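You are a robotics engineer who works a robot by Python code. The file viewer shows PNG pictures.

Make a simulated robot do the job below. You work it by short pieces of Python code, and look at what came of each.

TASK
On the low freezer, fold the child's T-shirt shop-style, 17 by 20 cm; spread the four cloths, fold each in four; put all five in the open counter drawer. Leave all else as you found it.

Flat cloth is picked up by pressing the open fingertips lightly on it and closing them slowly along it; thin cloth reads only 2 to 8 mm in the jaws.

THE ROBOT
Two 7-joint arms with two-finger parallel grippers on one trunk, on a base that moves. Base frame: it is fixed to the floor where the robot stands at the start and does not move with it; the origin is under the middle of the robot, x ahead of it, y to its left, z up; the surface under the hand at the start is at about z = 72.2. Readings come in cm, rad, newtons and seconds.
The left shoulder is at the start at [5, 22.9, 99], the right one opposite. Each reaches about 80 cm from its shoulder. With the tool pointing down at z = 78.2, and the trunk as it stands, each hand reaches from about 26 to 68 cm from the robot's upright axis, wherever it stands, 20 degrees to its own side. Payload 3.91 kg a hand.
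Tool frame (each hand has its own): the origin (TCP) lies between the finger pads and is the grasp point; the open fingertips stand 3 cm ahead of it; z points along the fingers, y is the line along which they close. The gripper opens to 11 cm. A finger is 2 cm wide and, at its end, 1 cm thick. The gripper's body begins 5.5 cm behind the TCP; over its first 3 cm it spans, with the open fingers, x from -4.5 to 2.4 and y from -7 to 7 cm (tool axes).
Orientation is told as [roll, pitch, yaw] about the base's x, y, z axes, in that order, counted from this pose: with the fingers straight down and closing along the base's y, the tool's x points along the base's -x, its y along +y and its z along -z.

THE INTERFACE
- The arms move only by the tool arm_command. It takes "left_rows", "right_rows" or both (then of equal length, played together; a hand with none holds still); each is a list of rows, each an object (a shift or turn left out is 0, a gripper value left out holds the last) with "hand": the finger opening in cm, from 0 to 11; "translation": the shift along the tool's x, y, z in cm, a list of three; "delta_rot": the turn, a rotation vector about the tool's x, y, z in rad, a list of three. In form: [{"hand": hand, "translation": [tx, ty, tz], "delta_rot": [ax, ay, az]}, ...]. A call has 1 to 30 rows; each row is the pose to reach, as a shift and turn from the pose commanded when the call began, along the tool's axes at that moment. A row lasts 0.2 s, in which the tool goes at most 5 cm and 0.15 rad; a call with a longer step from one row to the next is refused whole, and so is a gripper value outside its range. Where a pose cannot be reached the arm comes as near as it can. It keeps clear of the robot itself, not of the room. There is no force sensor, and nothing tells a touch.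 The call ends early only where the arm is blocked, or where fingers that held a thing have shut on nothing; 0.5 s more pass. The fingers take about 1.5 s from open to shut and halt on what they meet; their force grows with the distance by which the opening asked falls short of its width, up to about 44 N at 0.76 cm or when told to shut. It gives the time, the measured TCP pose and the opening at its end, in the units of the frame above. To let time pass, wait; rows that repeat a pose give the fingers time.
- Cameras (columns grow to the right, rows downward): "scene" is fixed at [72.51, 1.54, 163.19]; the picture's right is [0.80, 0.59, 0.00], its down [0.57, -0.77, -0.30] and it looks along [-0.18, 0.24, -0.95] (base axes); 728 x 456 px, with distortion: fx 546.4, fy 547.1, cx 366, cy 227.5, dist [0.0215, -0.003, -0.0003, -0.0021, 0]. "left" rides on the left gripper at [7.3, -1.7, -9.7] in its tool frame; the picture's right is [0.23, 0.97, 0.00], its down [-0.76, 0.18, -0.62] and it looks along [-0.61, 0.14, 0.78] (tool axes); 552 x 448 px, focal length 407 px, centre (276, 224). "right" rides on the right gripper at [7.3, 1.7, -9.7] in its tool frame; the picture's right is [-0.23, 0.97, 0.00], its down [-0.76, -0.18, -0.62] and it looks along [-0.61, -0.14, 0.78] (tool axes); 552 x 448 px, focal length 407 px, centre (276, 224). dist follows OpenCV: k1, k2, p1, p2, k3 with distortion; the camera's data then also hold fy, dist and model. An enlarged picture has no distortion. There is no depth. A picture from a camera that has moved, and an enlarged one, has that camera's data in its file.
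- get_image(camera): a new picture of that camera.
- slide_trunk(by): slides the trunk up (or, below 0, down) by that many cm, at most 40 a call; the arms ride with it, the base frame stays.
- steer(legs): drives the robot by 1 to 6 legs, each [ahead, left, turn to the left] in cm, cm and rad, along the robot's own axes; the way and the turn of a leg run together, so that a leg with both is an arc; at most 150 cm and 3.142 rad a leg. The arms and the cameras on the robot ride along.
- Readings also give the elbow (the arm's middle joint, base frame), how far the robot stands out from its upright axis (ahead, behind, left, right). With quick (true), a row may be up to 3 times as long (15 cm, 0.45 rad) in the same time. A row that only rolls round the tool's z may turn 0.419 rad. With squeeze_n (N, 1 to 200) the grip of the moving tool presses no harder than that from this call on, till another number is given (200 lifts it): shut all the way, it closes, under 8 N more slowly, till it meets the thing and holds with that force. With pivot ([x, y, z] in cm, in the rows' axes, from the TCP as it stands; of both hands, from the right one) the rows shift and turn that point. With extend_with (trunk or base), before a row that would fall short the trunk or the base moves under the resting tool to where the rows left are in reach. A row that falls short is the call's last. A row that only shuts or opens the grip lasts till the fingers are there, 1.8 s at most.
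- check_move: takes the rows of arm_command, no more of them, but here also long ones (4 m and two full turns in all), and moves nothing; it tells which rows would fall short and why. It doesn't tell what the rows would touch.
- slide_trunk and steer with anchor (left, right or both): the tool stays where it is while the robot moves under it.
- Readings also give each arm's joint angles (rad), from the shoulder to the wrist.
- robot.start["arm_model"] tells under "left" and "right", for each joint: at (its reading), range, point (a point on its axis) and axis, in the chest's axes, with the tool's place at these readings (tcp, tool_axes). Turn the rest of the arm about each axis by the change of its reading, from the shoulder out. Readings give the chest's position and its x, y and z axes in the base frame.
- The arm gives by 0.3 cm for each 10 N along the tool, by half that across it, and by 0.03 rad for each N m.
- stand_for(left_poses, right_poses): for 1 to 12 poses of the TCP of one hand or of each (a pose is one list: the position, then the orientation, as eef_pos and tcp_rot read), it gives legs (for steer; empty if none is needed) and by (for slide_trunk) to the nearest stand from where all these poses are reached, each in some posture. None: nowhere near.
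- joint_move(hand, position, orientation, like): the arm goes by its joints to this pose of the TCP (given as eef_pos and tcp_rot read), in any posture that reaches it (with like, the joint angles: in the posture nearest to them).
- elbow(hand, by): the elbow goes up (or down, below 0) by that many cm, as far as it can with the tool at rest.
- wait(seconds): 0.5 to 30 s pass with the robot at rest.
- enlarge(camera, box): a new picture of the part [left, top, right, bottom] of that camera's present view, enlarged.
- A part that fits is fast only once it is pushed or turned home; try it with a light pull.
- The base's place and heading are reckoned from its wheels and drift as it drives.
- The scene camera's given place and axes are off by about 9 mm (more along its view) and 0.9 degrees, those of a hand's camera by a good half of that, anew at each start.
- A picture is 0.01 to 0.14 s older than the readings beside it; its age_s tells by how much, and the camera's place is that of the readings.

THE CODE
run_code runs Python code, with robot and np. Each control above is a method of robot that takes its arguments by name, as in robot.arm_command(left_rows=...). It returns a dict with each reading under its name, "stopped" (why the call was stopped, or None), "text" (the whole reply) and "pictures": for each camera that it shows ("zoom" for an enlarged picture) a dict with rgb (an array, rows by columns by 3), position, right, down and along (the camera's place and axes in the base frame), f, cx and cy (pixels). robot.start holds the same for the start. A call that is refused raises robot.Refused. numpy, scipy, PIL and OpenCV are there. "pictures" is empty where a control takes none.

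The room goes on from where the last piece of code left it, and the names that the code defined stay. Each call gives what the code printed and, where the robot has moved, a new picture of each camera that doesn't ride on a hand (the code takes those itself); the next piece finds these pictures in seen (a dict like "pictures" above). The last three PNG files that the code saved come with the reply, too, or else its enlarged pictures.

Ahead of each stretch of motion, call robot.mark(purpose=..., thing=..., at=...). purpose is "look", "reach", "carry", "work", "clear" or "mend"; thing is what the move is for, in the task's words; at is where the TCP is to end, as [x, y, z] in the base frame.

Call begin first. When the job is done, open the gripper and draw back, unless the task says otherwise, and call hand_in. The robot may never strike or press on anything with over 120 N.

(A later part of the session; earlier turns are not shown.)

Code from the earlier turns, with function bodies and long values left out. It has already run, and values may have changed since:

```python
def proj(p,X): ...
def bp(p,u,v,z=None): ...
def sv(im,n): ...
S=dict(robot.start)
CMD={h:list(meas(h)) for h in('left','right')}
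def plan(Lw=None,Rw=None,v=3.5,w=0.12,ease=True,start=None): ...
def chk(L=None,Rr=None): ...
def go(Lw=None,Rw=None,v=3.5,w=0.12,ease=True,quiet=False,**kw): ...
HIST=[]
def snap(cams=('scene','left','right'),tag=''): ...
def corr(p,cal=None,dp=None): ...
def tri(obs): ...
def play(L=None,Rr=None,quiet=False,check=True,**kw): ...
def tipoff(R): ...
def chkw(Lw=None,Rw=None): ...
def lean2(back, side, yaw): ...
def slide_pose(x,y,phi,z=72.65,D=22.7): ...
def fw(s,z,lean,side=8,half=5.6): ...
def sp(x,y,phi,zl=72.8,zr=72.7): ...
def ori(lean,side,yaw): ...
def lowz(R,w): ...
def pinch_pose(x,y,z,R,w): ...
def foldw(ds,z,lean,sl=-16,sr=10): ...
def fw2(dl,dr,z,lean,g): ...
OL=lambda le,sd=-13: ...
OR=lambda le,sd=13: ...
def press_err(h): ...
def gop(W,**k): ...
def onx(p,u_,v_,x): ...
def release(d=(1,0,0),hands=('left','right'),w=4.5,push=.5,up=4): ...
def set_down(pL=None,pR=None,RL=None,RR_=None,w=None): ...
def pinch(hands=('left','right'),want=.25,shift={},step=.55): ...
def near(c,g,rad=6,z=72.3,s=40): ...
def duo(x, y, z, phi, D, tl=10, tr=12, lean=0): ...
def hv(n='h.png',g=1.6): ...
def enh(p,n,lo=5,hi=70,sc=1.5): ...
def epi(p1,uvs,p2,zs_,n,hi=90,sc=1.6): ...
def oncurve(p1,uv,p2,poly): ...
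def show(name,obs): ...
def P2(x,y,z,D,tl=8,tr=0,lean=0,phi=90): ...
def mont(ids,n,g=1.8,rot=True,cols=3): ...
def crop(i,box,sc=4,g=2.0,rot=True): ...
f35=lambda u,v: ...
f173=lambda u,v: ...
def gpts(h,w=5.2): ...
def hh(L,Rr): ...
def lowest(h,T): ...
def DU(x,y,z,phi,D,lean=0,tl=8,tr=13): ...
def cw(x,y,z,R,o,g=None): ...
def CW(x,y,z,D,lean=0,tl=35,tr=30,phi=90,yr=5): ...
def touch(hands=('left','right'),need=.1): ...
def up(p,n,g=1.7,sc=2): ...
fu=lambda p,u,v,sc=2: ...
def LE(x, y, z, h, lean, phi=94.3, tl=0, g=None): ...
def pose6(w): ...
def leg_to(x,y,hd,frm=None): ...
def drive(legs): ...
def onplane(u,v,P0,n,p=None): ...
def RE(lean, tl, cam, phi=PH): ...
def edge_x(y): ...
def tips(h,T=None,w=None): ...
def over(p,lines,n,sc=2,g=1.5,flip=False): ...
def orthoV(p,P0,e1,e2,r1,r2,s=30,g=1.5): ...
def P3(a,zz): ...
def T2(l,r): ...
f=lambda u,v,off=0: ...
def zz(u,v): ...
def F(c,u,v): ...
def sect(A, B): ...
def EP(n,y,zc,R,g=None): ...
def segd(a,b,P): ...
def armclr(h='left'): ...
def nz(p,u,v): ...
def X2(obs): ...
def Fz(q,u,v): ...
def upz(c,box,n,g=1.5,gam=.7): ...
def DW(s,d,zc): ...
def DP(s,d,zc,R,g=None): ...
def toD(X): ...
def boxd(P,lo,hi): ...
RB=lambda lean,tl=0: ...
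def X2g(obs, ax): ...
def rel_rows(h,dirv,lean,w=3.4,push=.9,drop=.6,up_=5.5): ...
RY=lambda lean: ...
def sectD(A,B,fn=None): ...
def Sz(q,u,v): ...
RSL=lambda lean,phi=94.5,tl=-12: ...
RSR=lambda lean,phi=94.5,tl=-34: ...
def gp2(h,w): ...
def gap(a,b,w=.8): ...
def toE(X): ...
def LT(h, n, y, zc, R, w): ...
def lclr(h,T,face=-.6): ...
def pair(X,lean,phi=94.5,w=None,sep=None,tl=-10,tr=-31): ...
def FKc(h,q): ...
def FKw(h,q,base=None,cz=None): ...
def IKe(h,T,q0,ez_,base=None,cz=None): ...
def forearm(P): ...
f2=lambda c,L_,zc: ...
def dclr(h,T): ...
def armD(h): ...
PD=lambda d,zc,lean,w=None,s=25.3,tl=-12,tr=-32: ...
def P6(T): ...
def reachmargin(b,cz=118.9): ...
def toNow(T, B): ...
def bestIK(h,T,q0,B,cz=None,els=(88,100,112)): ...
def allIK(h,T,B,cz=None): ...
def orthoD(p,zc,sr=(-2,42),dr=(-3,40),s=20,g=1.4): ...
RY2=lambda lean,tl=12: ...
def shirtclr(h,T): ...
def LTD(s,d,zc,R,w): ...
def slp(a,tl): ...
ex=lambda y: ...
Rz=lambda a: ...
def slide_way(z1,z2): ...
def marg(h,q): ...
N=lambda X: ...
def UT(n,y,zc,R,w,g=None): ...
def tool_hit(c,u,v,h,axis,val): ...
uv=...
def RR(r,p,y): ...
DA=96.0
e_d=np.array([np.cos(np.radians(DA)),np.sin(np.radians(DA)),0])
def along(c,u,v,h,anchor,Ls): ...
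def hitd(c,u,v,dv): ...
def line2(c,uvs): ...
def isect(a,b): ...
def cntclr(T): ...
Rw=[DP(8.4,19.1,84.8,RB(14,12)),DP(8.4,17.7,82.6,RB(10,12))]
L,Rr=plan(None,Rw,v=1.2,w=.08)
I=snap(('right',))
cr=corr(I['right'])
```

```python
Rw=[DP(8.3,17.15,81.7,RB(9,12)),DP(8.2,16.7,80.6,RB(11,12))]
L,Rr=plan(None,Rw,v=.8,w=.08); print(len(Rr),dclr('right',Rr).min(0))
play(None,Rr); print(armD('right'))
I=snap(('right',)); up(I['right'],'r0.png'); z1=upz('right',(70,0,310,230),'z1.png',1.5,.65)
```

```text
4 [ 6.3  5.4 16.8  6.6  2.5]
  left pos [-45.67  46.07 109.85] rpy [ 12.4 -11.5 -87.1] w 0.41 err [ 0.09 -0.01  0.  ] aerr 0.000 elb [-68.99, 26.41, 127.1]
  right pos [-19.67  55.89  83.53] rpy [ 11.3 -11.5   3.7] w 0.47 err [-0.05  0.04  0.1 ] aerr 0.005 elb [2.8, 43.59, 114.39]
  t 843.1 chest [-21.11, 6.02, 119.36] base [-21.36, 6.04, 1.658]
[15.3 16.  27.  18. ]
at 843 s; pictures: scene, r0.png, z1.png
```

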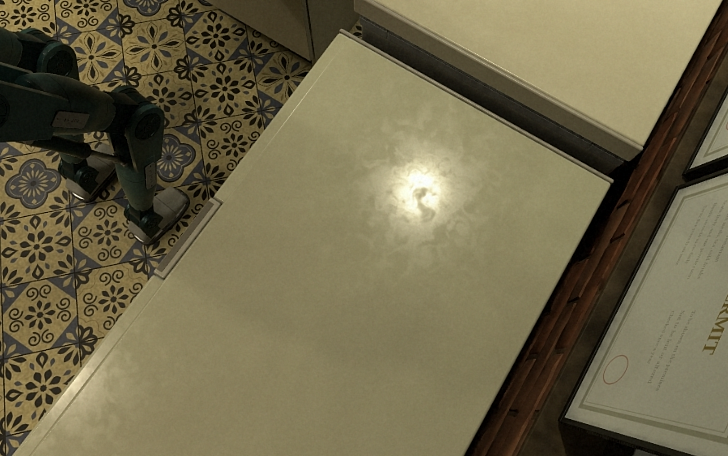

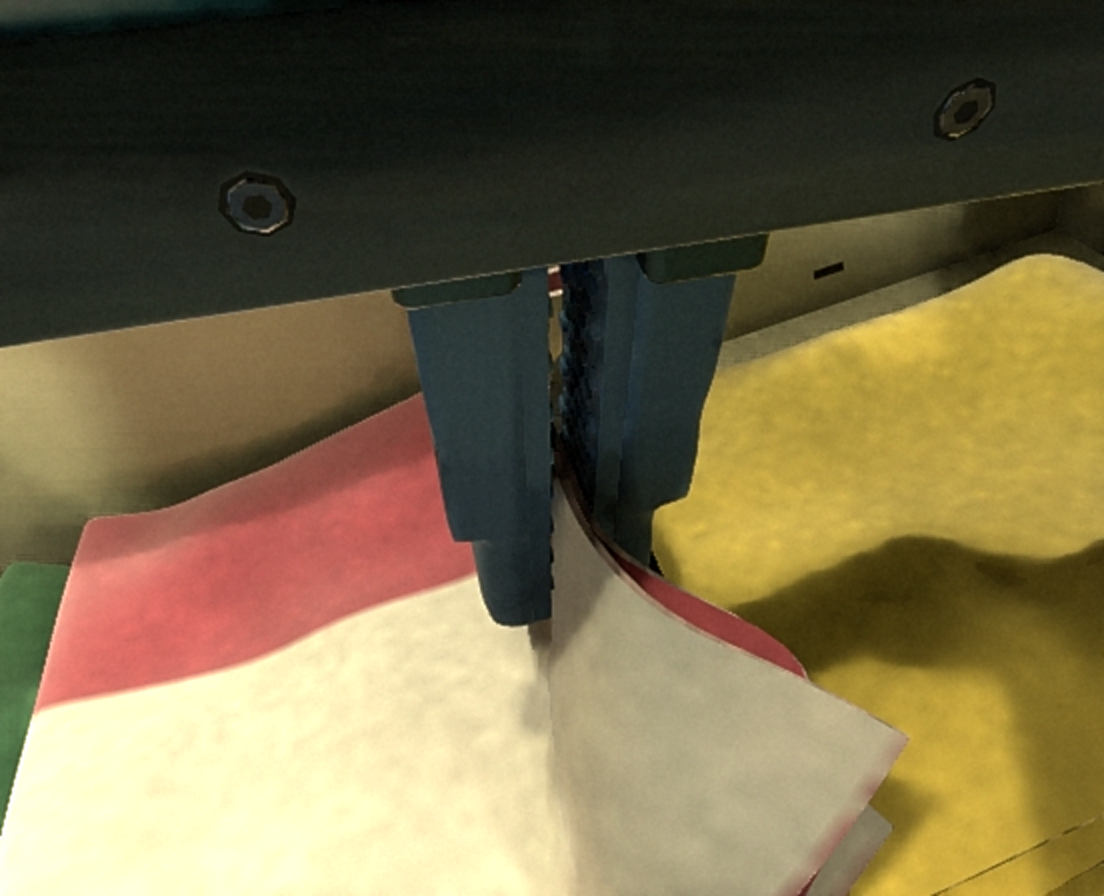

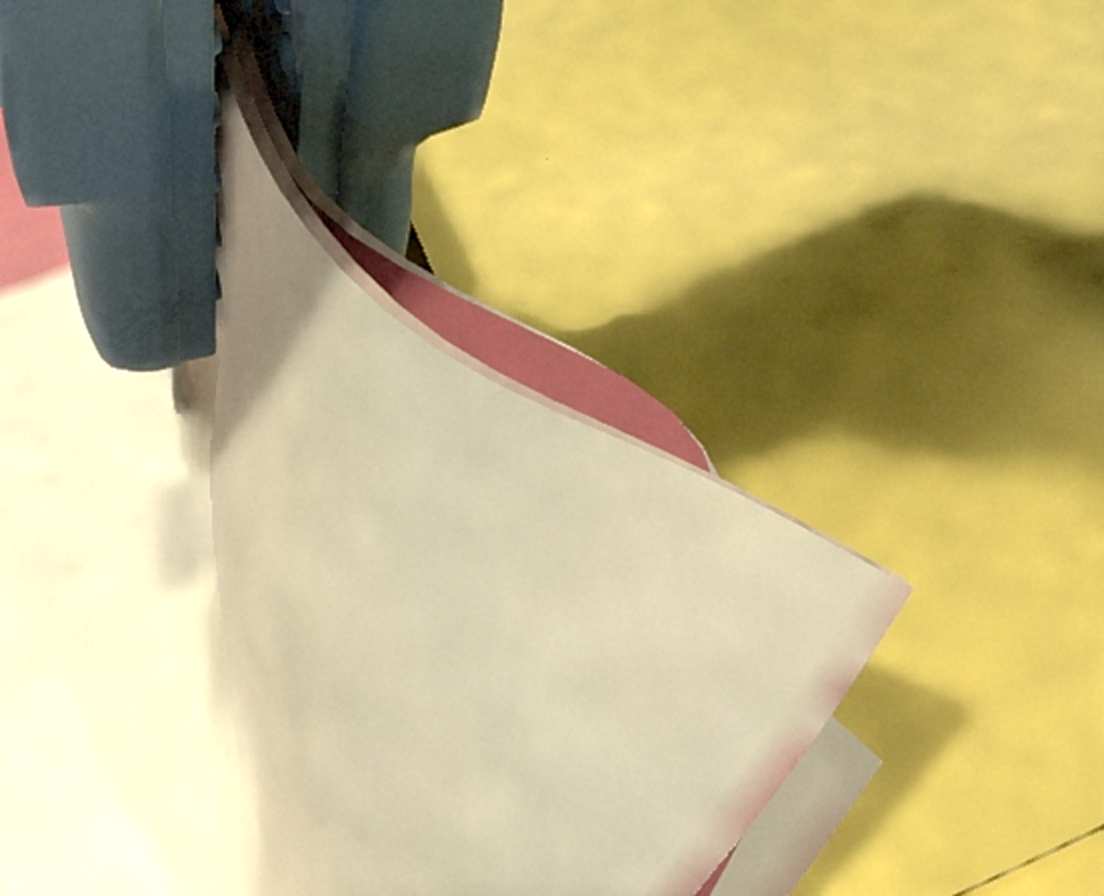

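```python
T=[]; p,R=CMD['right']; c_,s_=np.cos(np.radians(11)),np.sin(np.radians(11)); Z=np.array([0,0,1.]); dv=-e_d
for ww,k,zz in((1.4,.1,-.1),(2.6,.3,-.1),(3.8,.7,0),(5,1.2,.2),(5,1.9,1.0),(5,2.3,2.6),(5,2.4,5),(5,2.2,8),(5,1.8,11)):
    T.append((p+dv*((ww-.4)/2*c_+k)+Z*((ww-.4)/2*s_+zz),R,ww))
print(dclr('right',T).min(0),hh(None,T))
robot.mark(purpose='clear',thing='striped cloth',at=list(T[-1][0]))
play(None,T); print(armD('right'))
I=snap(('right',)); up(I['right'],'r0.png')
```

```text
[ 2.4  5.4 16.8  8.5  2.4] [16.  15.9 15.9 15.9 15.8 14.9 13.8 12.6 12. ]
  left pos [-45.67  46.08 109.84] rpy [ 12.4 -11.5 -87.1] w 0.41 err [ 0.09  0.   -0.01] aerr 0.000 elb [-68.9, 26.41, 126.89]
  right pos [-19.2   51.81  94.94] rpy [ 11.2 -11.6   3.8] w 5.04 err [-0.01 -0.01  0.07] aerr 0.005 elb [5.91, 43.59, 121.41]
  t 845.6 chest [-21.14, 6.02, 119.03] base [-21.36, 6.04, 1.658]
[22.6 25.5 33.5 27.2]
at 846 s; pictures: scene, r0.png
```

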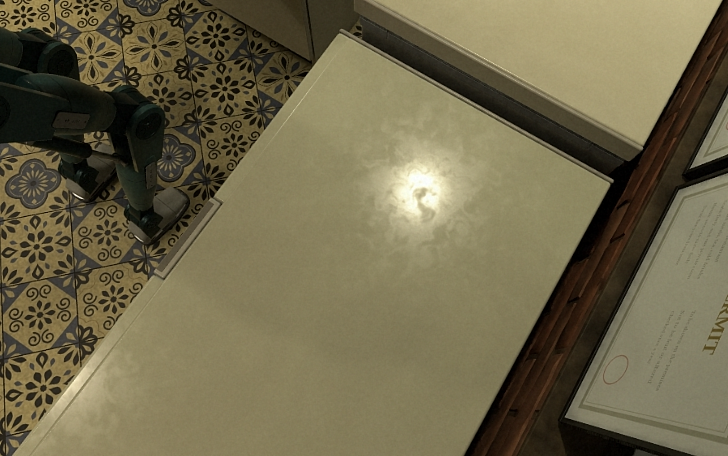

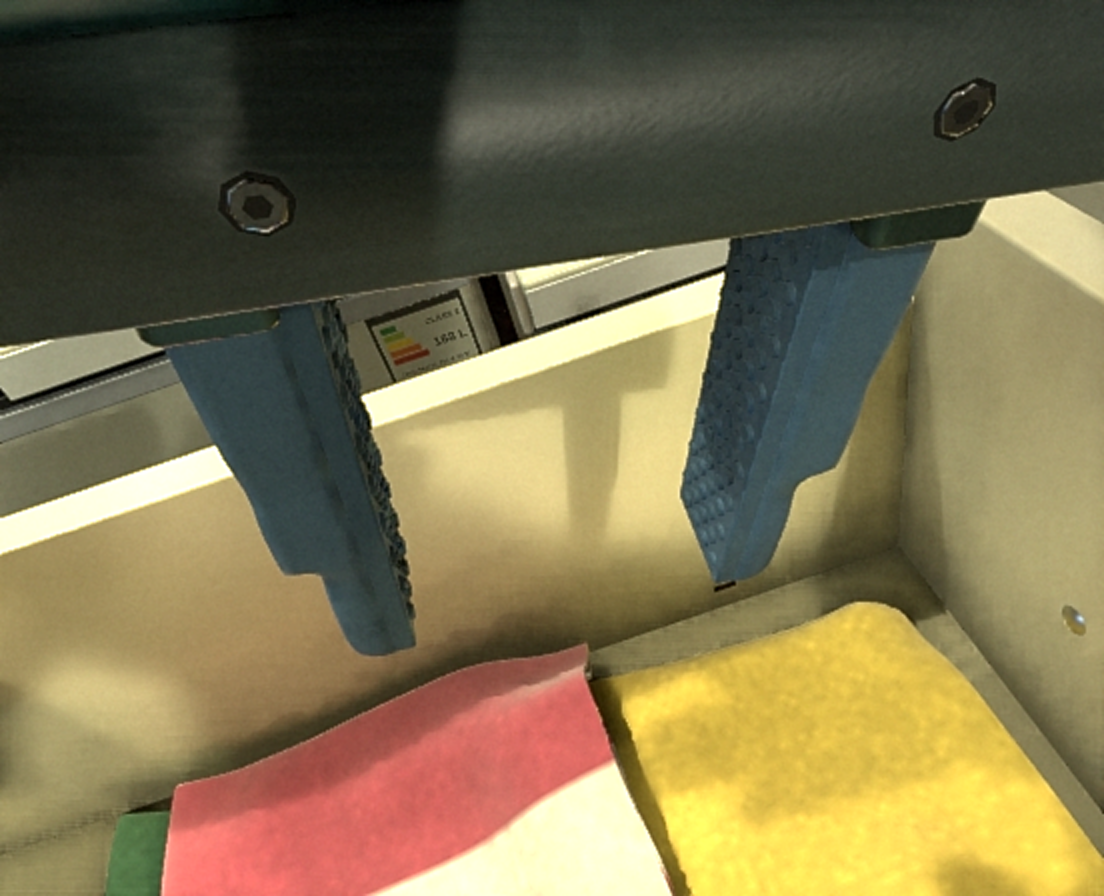

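```python
Rw=[DP(8.5,15,98,RB(6,0),7),DP(8,18,103,RB(0,-18),9)]
L,Rr=plan(None,Rw,v=3.0,w=.12); print(len(Rr),chk(None,Rr)[:200],dclr('right',Rr).min(0),hh(None,Rr))
play(None,Rr)
I=snap(('right',)); up(I['right'],'r0.png'); zr=upz('right',(130,0,430,230),'z1.png',1.4,.7)
```

```text
6 every row is in reach [ 7.5  7.5 21.5  8.9 14.7] [12.7 12.2 12.6 14.4 16.4 17.3]
  left pos [-45.68  46.08 109.85] rpy [ 12.4 -11.5 -87.1] w 0.41 err [0.08 0.   0.  ] aerr 0.000 elb [-68.9, 26.41, 126.89]
  right pos [-18.06  57.84 105.8 ] rpy [ 0.1 18.2  6. ] w 9.04 err [ 0.04 -0.03 -0.01] aerr 0.004 elb [12.81, 41.8, 121.41]
  t 847.4 chest [-21.14, 6.03, 119.04] base [-21.36, 6.04, 1.658]
at 847 s; pictures: scene, r0.png, z1.png
```

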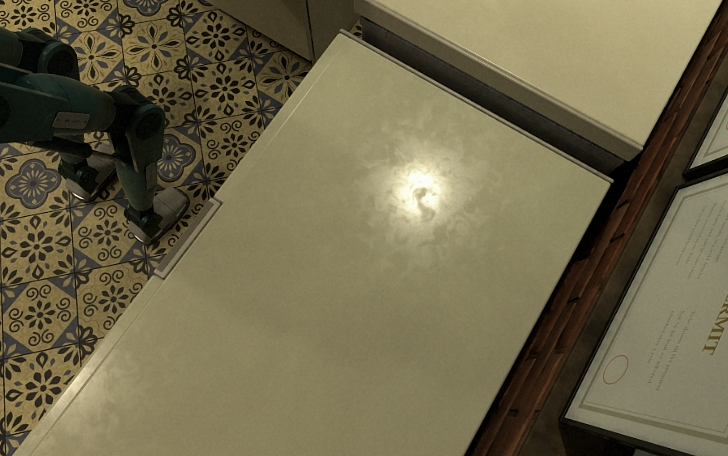

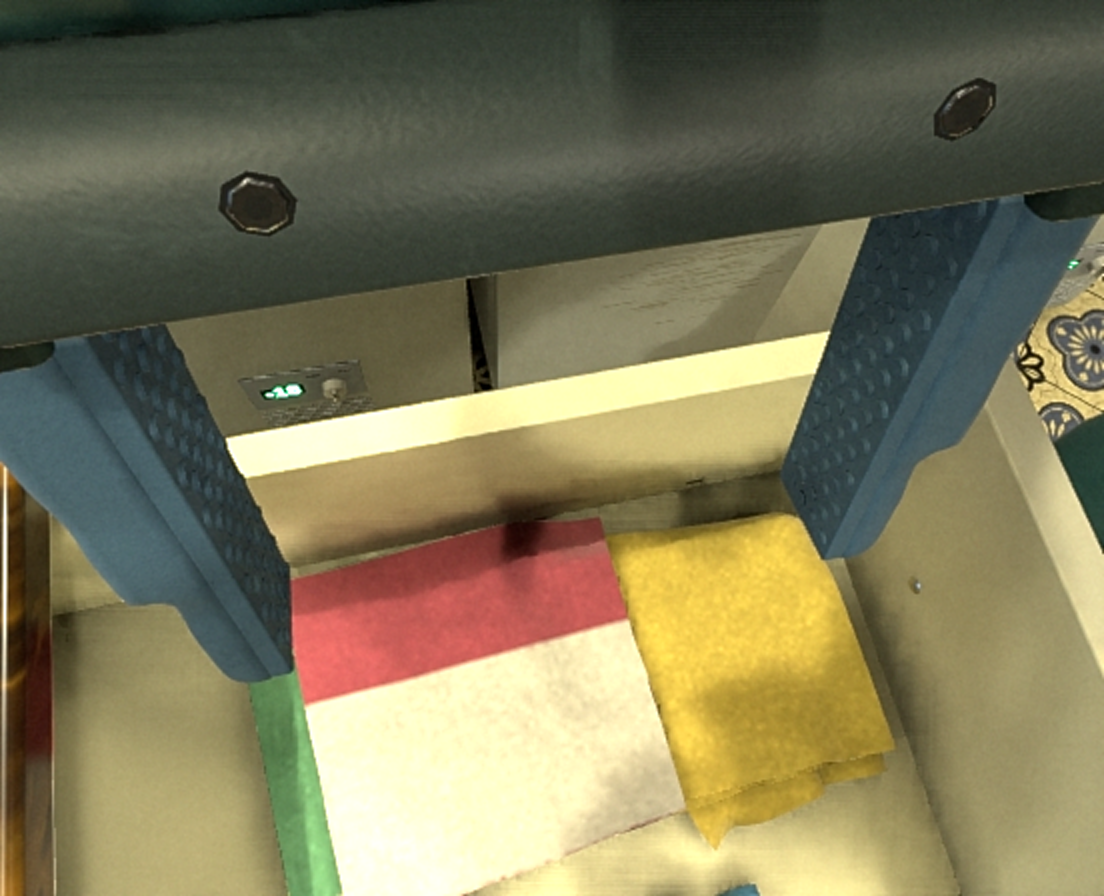

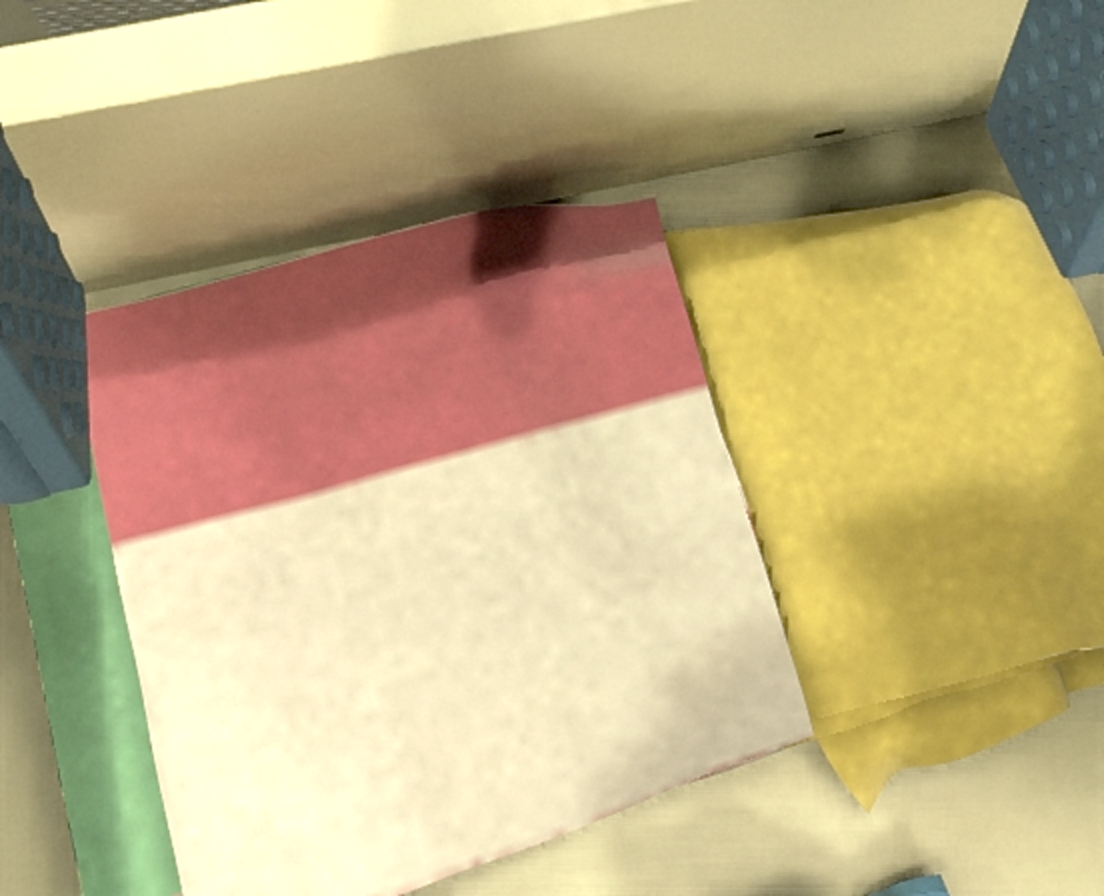

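```python
RP=[p for p in HIST if p['cam']=='right']; ca,cb=corr(RP[-2]),corr(RP[-1]); print(np.round(toD(ca['position']),1),np.round(toD(cb['position']),1))
for nm,a,b in(('open end/wall corner',(587,645),(599,519)),('stripe at open end',(614,762),(628,620)),('spine/wall corner',(178,786),(291,578))):
    X,e=tri([F(ca,*a),F(cb,*b)]); print(nm,np.round(toD(X),2),e)
print(f2(cb,[(685,808),(468,893),(305,703)],80.3),'yellow',f2(cb,[(893,748),(790,515),(716,848),(885,770),(610,535)],79.3))
sv(orthoD(RP[-1],80,(-2,22),(-1,33),26,1.3),'od.png')
```

```text
[ 17.7  12.4 102.9] [ 10.8  19.8 117. ]
open end/wall corner [ 1.74 12.76 80.56] [0.05, 0.05]
stripe at open end [ 6.76 12.98 82.33] [0.08, 0.08]
spine/wall corner [ 1.61 26.87 80.37] [0.05, 0.05]
[[14.51, 12.12], [15.54, 21.48], [6.99, 26.86]] yellow [[14.34, 2.03], [3.08, 3.16], [16.39, 11.04], [15.12, 2.73], [2.28, 12.15]]
at 847 s; pictures: od.png
```

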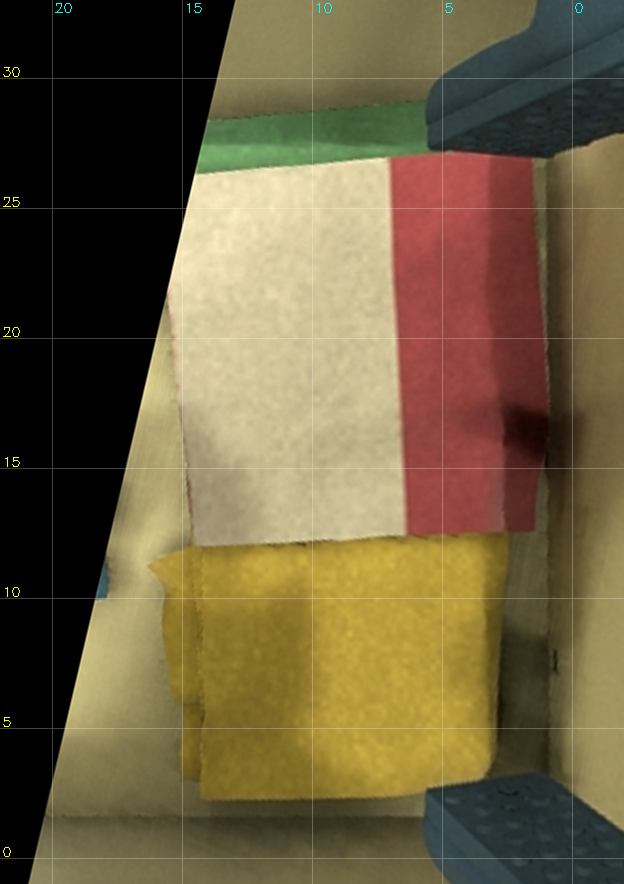

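```python
Rw=[DP(9,6,103,RB(14,-14)),DP(10,-1,99.5,RB(28,-8))]
L,Rr=plan(None,Rw,v=3.2,w=.12); print(len(Rr),chk(None,Rr)[:300],dclr('right',Rr).min(0),hh(None,Rr))
T=Rw[-1]; print('cam',np.round(toD(T[0]+T[1]@np.array([7.3,1.7,-9.7])),1),'wrist',np.round(toD(T[0]-19*T[1][:,2]),1),'chest',np.round(toD(S['chest position']),1))
```

```text
8 every row is in reach [ 6.8 12.3 27.6  9.8 19.1] [16.8 16.  15.5 15.1 14.7 14.7 15.7 16.3]
cam [ 15.5  -5.9 112.3] wrist [  6.9 -11.2 118.7] chest [ 15.5 -33.2 119. ]
at 847 s; pictures: scene
```

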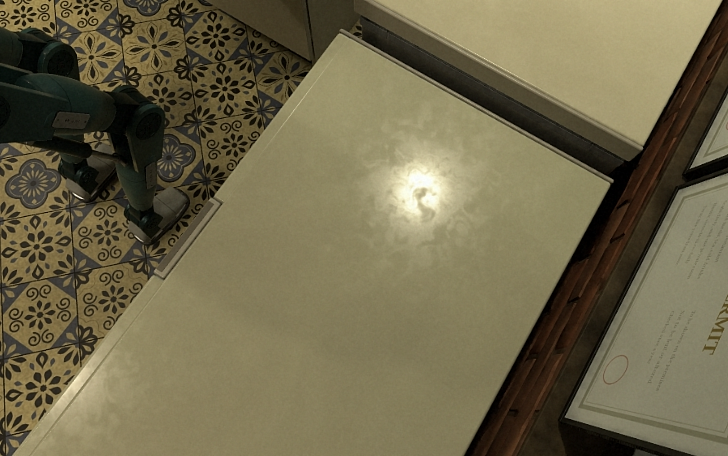

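```python
Rw=[DP(9,6,102,RB(14,-14)),DP(9.5,-1,97.5,RB(30,-10))]
L,Rr=plan(None,Rw,v=3.2,w=.12); print(dclr('right',Rr).min(0))
robot.mark(purpose='look',thing='striped cloth (open end)',at=list(Rw[-1][0]))
play(None,Rr)
I=snap(('right',)); up(I['right'],'r0.png'); cr=corr(I['right']); uv=proj(cr,DW(8,14,81)); print(uv)
zr=upz('right',(int(uv[0]-110),int(max(0,uv[1]-125)),int(uv[0]+110),int(uv[1]+125)),'z1.png',1.4,.7)
```

```text
[ 5.1 10.7 27.7  9.8 16.9]
Traceback (most recent call last):
  File "code371", line 4, in <module>
    play(None,Rr)
    ~~~~^^^^^^^^^
  File "code14", line 8, in play
    if 'every row is in reach' not in t: raise RuntimeError(t)
                                         ^^^^^^^^^^^^^^^^^^^^^
RuntimeError: right hand would fall short: row 8 (row 8: joint 4 at its end (1 is at the shoulder); short by 1.3 cm and 0.035 rad; the last pose is in reach with the trunk moved by 5.0 cm; with extend_with the robot looks for a place from which the rows are in reach)
at 847 s; pictures: scene
```

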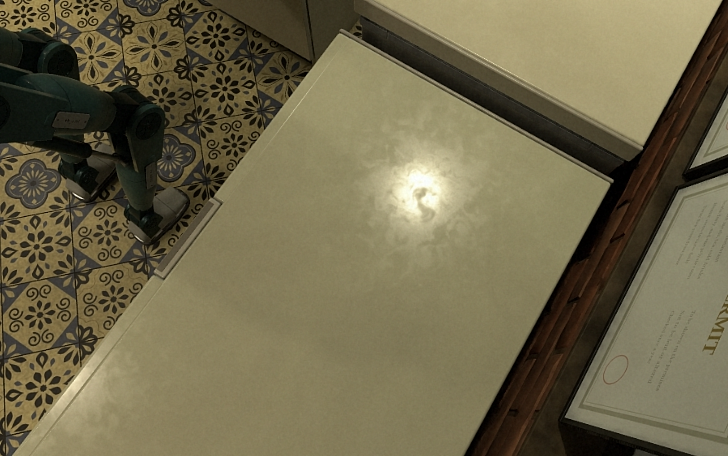

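```python
Rw=[DP(9,6,102,RB(13,-13)),DP(10,-0.5,97.5,RB(25,-7))]
L,Rr=plan(None,Rw,v=3.2,w=.12); print(dclr('right',Rr).min(0))
play(None,Rr)
I=snap(('right',)); up(I['right'],'r0.png'); cr=corr(I['right']); uv=proj(cr,DW(8,14,81)); print(uv,np.round(toD(cr['position']),1))
zr=upz('right',(int(uv[0]-110),int(max(0,uv[1]-125)),int(uv[0]+110),int(uv[1]+125)),'z1.png',1.4,.7)
```

```text
[ 5.2 11.2 27.2  9.8 17.4]
  left pos [-45.65  46.09 109.85] rpy [ 12.3 -11.5 -87.2] w 0.41 err [0.11 0.01 0.  ] aerr 0.003 elb [-68.9, 26.41, 126.89]
  right pos [-18.52  37.97 100.15] rpy [25.3  6.4  9. ] w 9.04 err [ 0.05 -0.01 -0.  ] aerr 0.003 elb [11.7, 41.99, 123.0]
  t 849.5 chest [-21.12, 6.03, 119.04] base [-21.36, 6.04, 1.658]
[363.50803543  63.27624842] [ 15.5  -4.5 110.2]
at 850 s; pictures: scene, r0.png, z1.png
```

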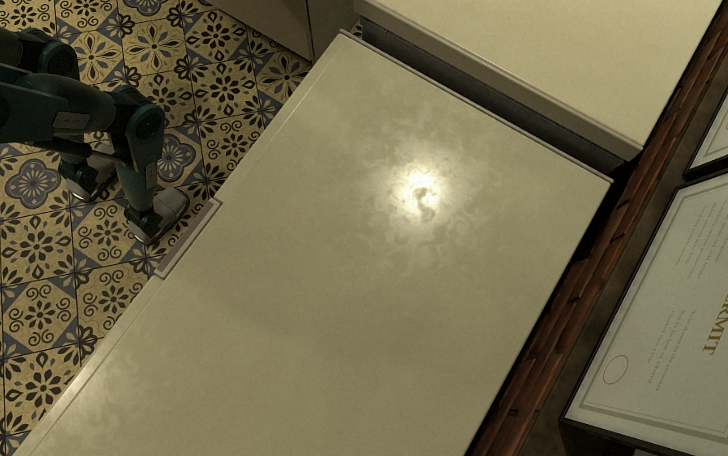

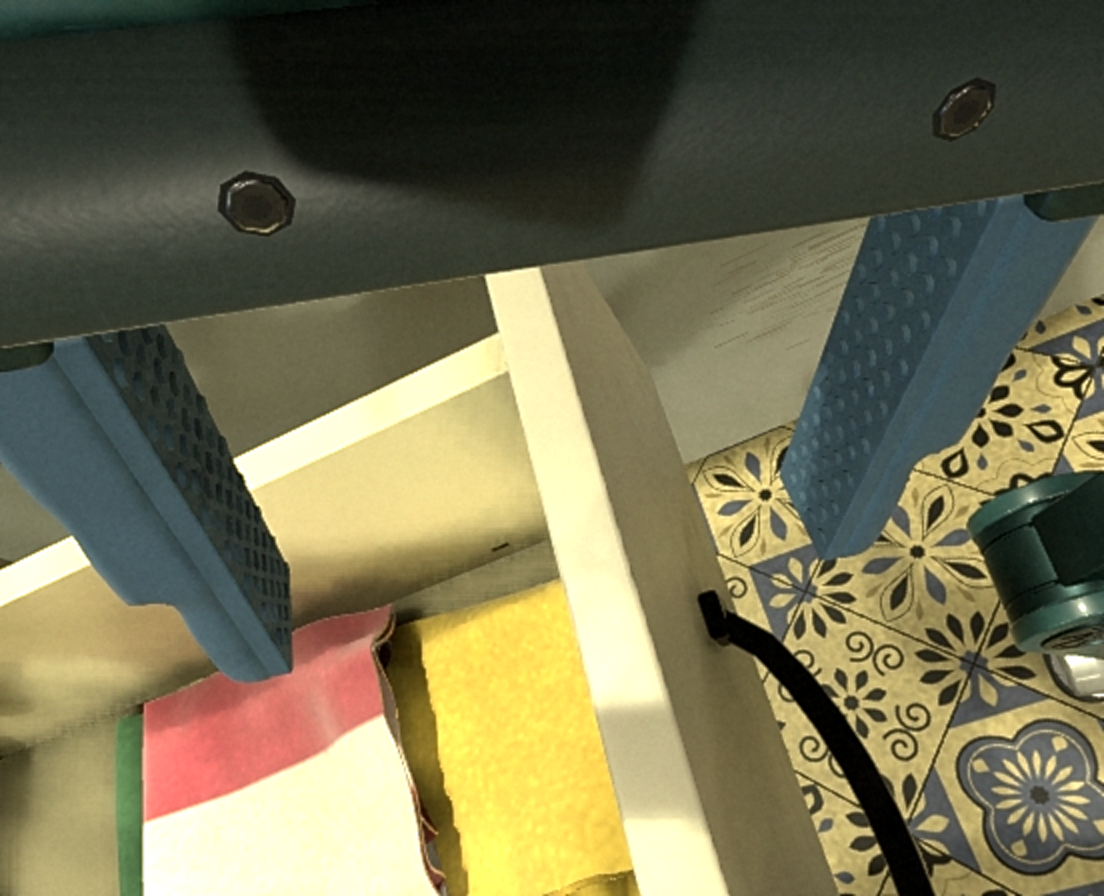

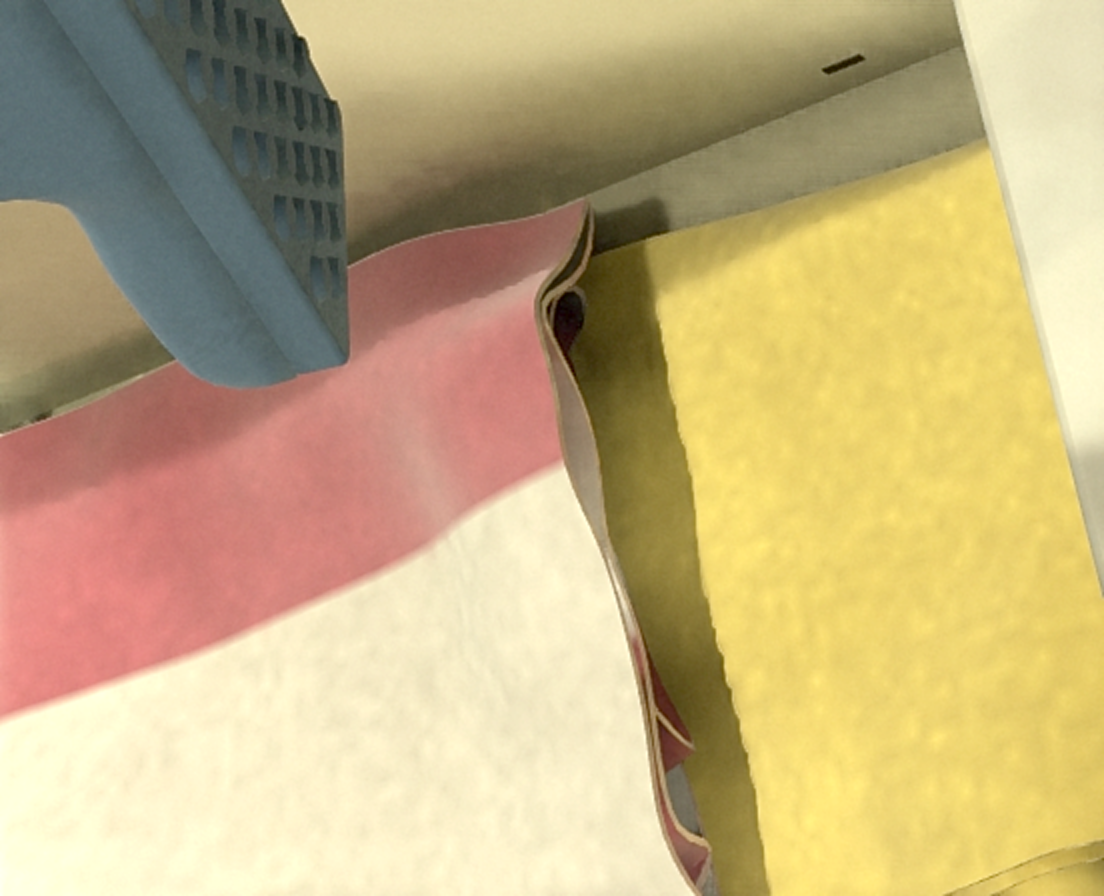

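```python
za=upz('right',(315,70,395,160),'z1.png',1.7,.6); zb=upz('right',(305,0,385,80),'z2.png',1.7,.6)
q=corr(dict(zr,cam='right'))
for nm,uv in(('top wall corner',(587,200)),('low loop',(580,292)),('L3 corner',(694,749)),('L2 corner',(709,850)),('stripe end',(566,465))):
    print(nm,[np.round(toD(bp(*Fz(q,*uv),zc)),1).tolist() for zc in(79.4,80.4,81.4,82.3)])
X,e=tri([Fz(q,566,465),F(cb,628,620)]); print('stripe',np.round(toD(X),2),e)
X,e=tri([Fz(q,587,200),F(cb,599,519)]); print('corner',np.round(toD(X),2),e)
```

```text
top wall corner [[0.8, 13.2, 79.4], [1.3, 12.6, 80.4], [1.8, 12.0, 81.4], [2.2, 11.5, 82.3]]
low loop [[2.5, 13.6, 79.4], [3.0, 13.0, 80.4], [3.4, 12.4, 81.4], [3.8, 11.9, 82.3]]
L3 corner [[10.8, 12.6, 79.4], [10.9, 12.1, 80.4], [11.1, 11.5, 81.4], [11.2, 11.0, 82.3]]
L2 corner [[12.3, 12.6, 79.4], [12.4, 12.1, 80.4], [12.5, 11.5, 81.4], [12.6, 11.0, 82.3]]
stripe end [[5.6, 14.3, 79.4], [5.9, 13.7, 80.4], [6.2, 13.1, 81.4], [6.5, 12.6, 82.3]]
stripe [ 6.53 12.8  81.97] [0.15, 0.15]
corner [ 1.51 12.63 80.41] [0.17, 0.17]
at 850 s; pictures: z1.png, z2.png
```

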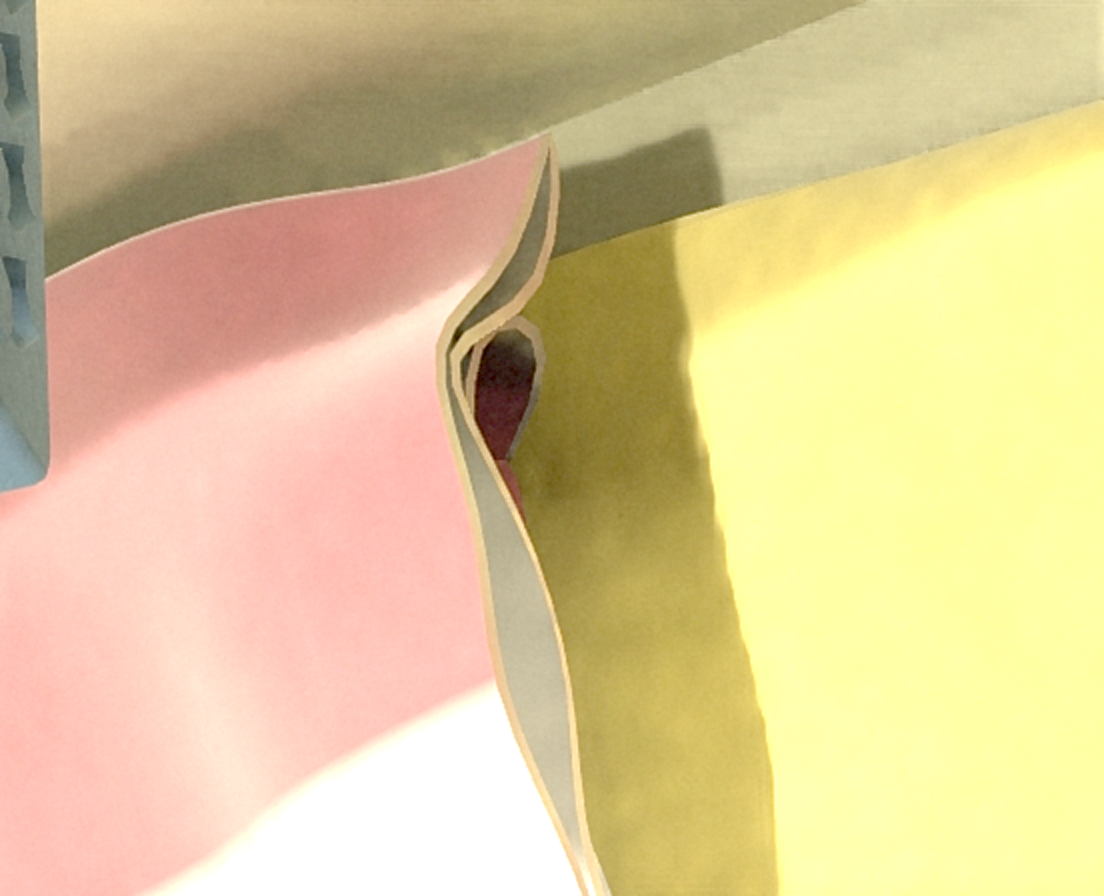

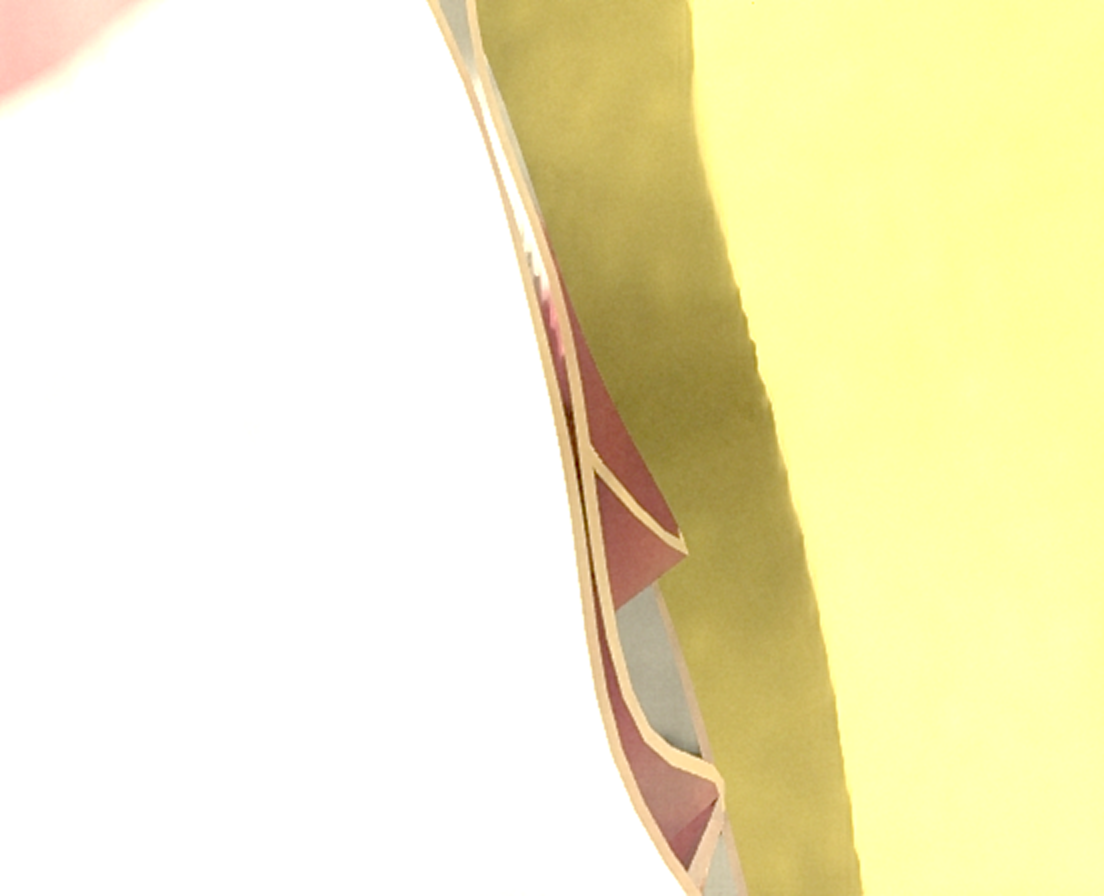

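```python
RF=lambda tl:RE(0,tl,'L',DA+180)
Rw=[DP(9.5,8,99,RE(14,4,'L',DA+125),7.5),DP(9.2,16.5,94,RE(3,16,'L',DA+170),6),DP(8.8,21.5,87.5,RF(20),6),DP(8.7,23.2,83,RF(20),6)]
L,Rr=plan(None,Rw,v=3.0,w=.12); print(len(Rr),chk(None,Rr)[:300]); print(dclr('right',Rr)); print(hh(None,Rr))
W2=[DP(8.7,23.4,79.3,RF(20),6),DP(8.7,27.4,79.3,RF(20),6)]
print(chkw(None,Rw+W2)[:300],dclr('right',W2),cntclr(W2))
```

```text
18 every row is in reach
[[ 4.9 10.9 27.3 24.7 17.7]
 [ 4.7 10.2 27.5 23.1 18.4]
 [ 4.8  9.7 27.1 21.5 19.1]
 [ 5.3  9.6 26.7 20.1 19.6]
 [ 5.7  9.5 26.4 18.8 19.9]
 [ 6.4  9.5 26.  17.6 20.1]
 [ 7.2  9.2 25.7 16.6 20. ]
 [ 8.   8.9 25.3 15.7 19.7]
 [ 8.9  8.4 24.9 14.8 19.2]
 [ 9.9  7.8 24.5 14.  18.5]
 [11.1  7.2 24.1 13.1 17.7]
 [11.9  6.5 23.7 12.3 16.7]
 [10.9  5.8 23.5 11.3 15.7]
 [ 9.5  4.8 22.8  9.7 13.7]
 [ 8.4  3.7 22.1  7.8 11.1]
 [ 8.4  3.6 21.7  6.4  8.5]
 [ 8.4  1.7 21.5  5.4  6. ]
 [ 8.3  1.5 21.5  5.2  5.1]]
[15.9 15.1 14.2 13.6 13.2 12.9 13.2 13.6 14.3 14.9 15.2 15.8 16.2 16.2 16.5 17.2 18.3 18.7]
every row is in reach [[ 8.1  1.5 21.5  5.9  1.4]
 [12.1  1.5 21.5  2.   1.4]] [6.3 2.6]
at 850 s; pictures: scene
```

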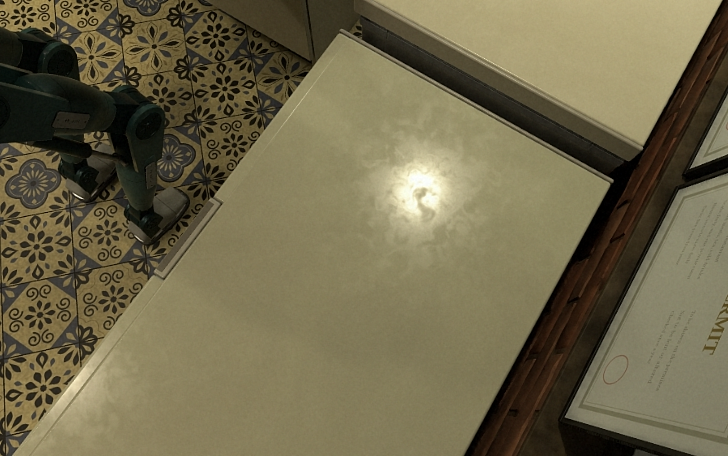

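```python
Rw=[DP(9.5,8,99,RE(14,4,'L',DA+125),7.5),DP(9.3,16.5,94,RE(3,16,'L',DA+170),5.6),DP(9.0,21.5,87.5,RF(20),5.6),DP(8.9,23.2,82,RF(20),5.6),DP(8.9,23.4,79.9,RF(20),5.6)]
robot.mark(purpose='mend',thing='striped cloth (slide its end off the yellow cloth)',at=list(DP(8.9,27.2,79.4,RF(20))[0]))
go(None,Rw,v=2.8,w=.125); print(armD('right'),press_err('right'))
I=snap(('right',)); up(I['right'],'r0.png')
```

```text
left pos [-45.67  46.09 109.85] rpy [ 12.4 -11.5 -87.1] w 0.41 err [0.09 0.01 0.  ] aerr 0.000 elb [-68.9, 26.41, 126.89]
  right pos [-20.31  62.09  82.63] rpy [  0.1 -19.7  95.9] w 5.56 err [ 0.05  0.04 -0.04] aerr 0.005 elb [4.19, 43.61, 114.29]
  t 853.5 chest [-21.13, 6.03, 119.01] base [-21.36, 6.04, 1.658]
[16.6 13.3 30.2 14.4] -0.042093231318446556
at 854 s; pictures: scene, r0.png
```

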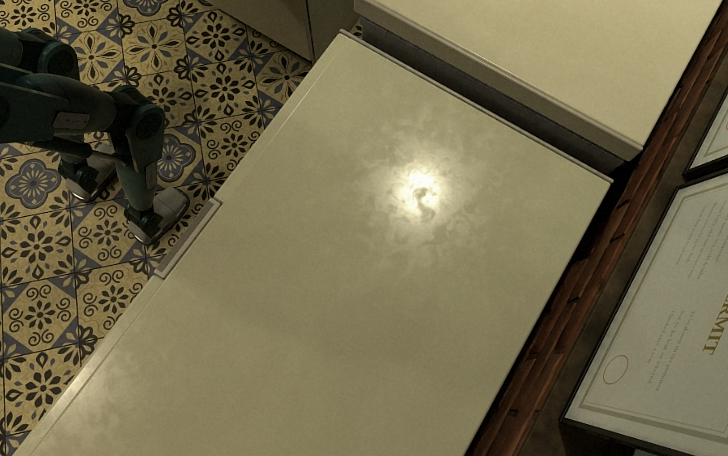

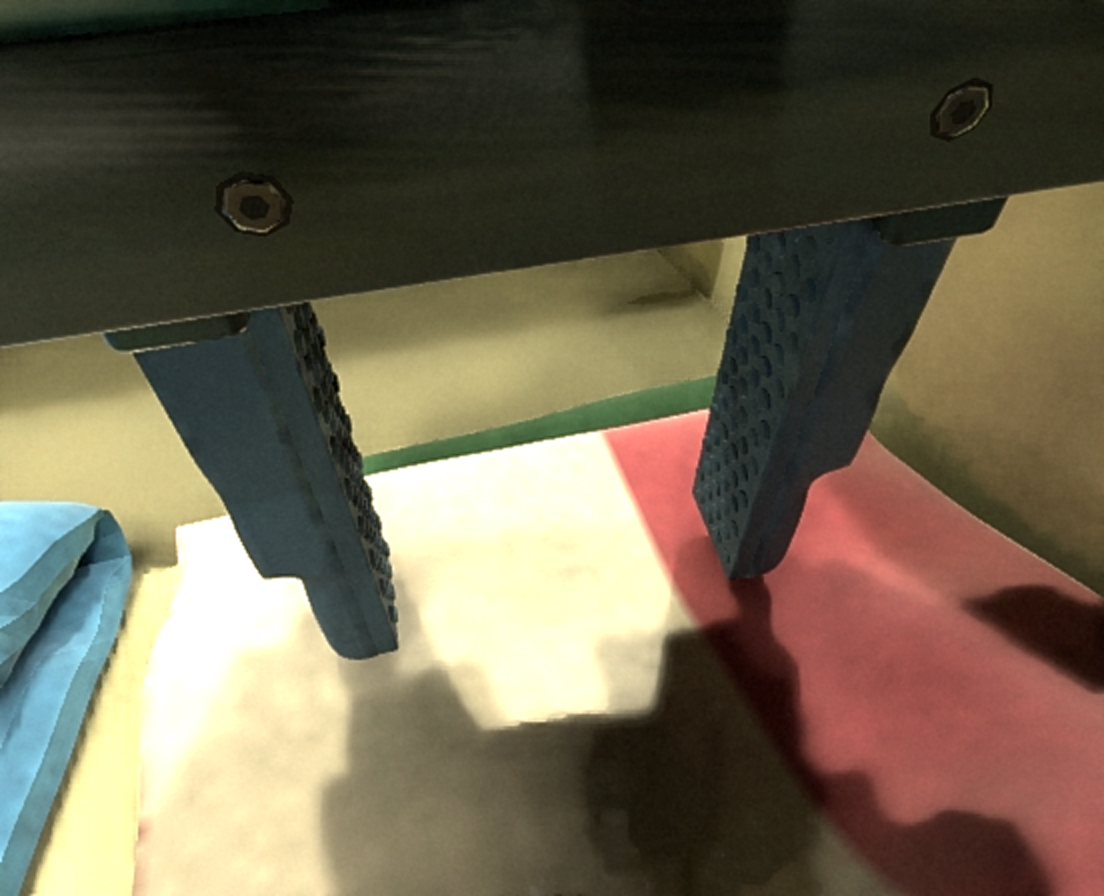

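```python
play(None,[DP(8.9,23.4,79.5,RF(20)),DP(8.9,23.4,79.25,RF(20))]); print(press_err('right'))
I=snap(('right',)); up(I['right'],'r0.png',1.3)
```

```text
left pos [-45.67  46.08 109.85] rpy [ 12.3 -11.5 -87.1] w 0.41 err [0.09 0.   0.  ] aerr 0.001 elb [-68.9, 26.41, 126.89]
  right pos [-20.34  62.13  82.09] rpy [  0.2 -19.7  95.9] w 5.56 err [0.02 0.08 0.07] aerr 0.006 elb [4.11, 43.5, 113.89]
  t 854.3 chest [-21.13, 6.02, 119.02] base [-21.36, 6.04, 1.658]
0.06790676868156709
at 854 s; pictures: scene, r0.png
```

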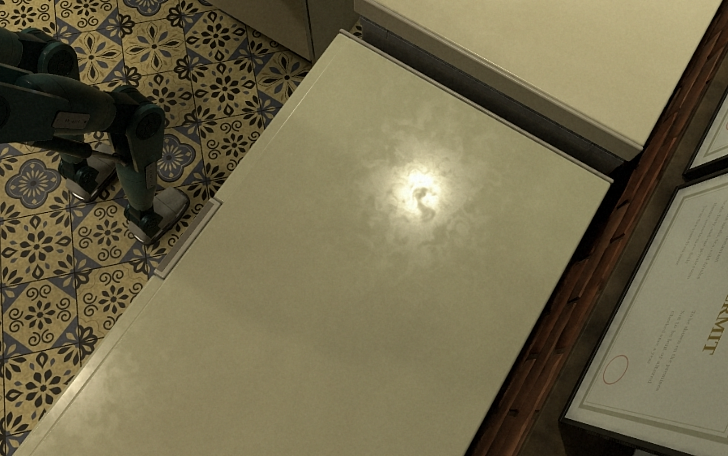

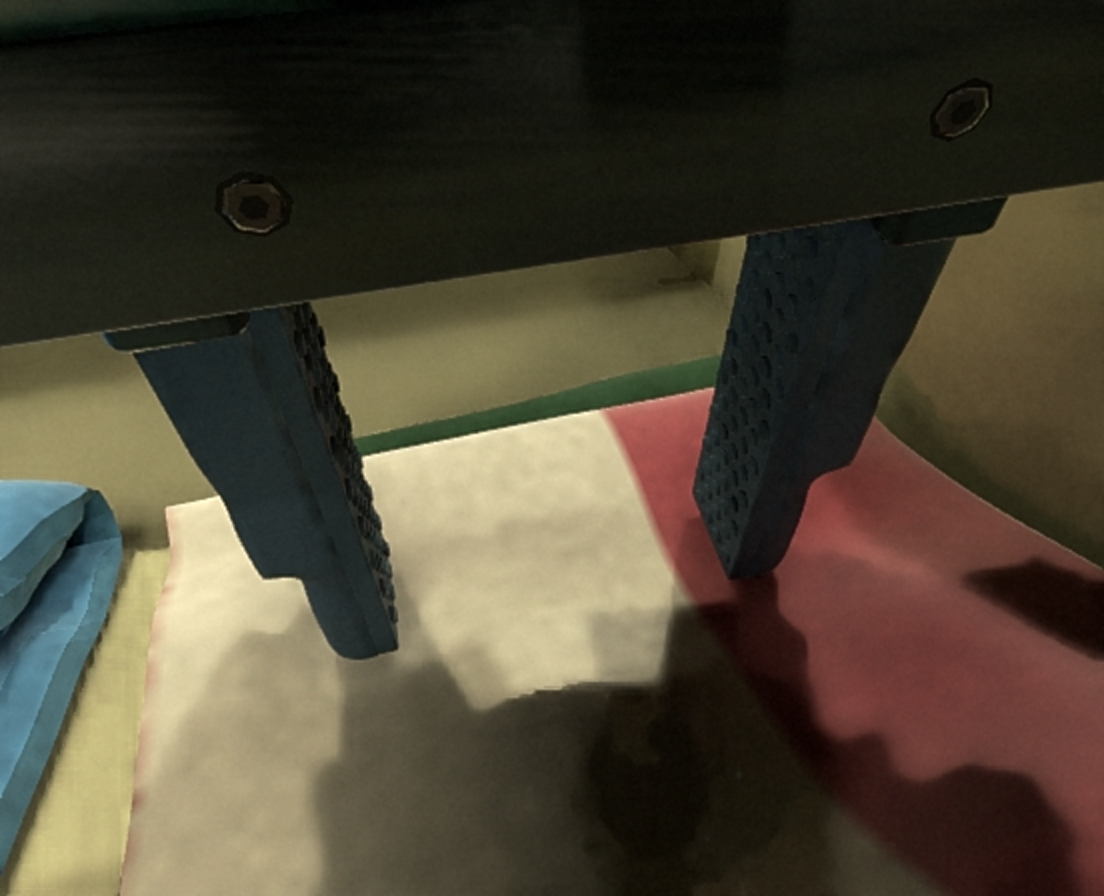

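```python
I0=I
play(None,[DP(8.9,23.45,79.12,RF(20))]+[DP(8.9,23.45+.5*k,79.12,RF(20)) for k in(1,2,3)]); print(press_err('right'))
I=snap(('right',)); up(I['right'],'r0.png',1.3)
```

```text
left pos [-45.67  46.07 109.85] rpy [ 12.4 -11.5 -87.1] w 0.41 err [ 0.09 -0.01  0.  ] aerr 0.000 elb [-68.91, 26.39, 126.8]
  right pos [-20.52  63.59  82.05] rpy [  0.3 -19.6  95.9] w 5.56 err [-0.   -0.    0.16] aerr 0.009 elb [3.21, 43.49, 113.5]
  t 855.4 chest [-21.14, 6.01, 119.01] base [-21.36, 6.04, 1.658]
0.1579067686815563
at 855 s; pictures: scene, r0.png
```

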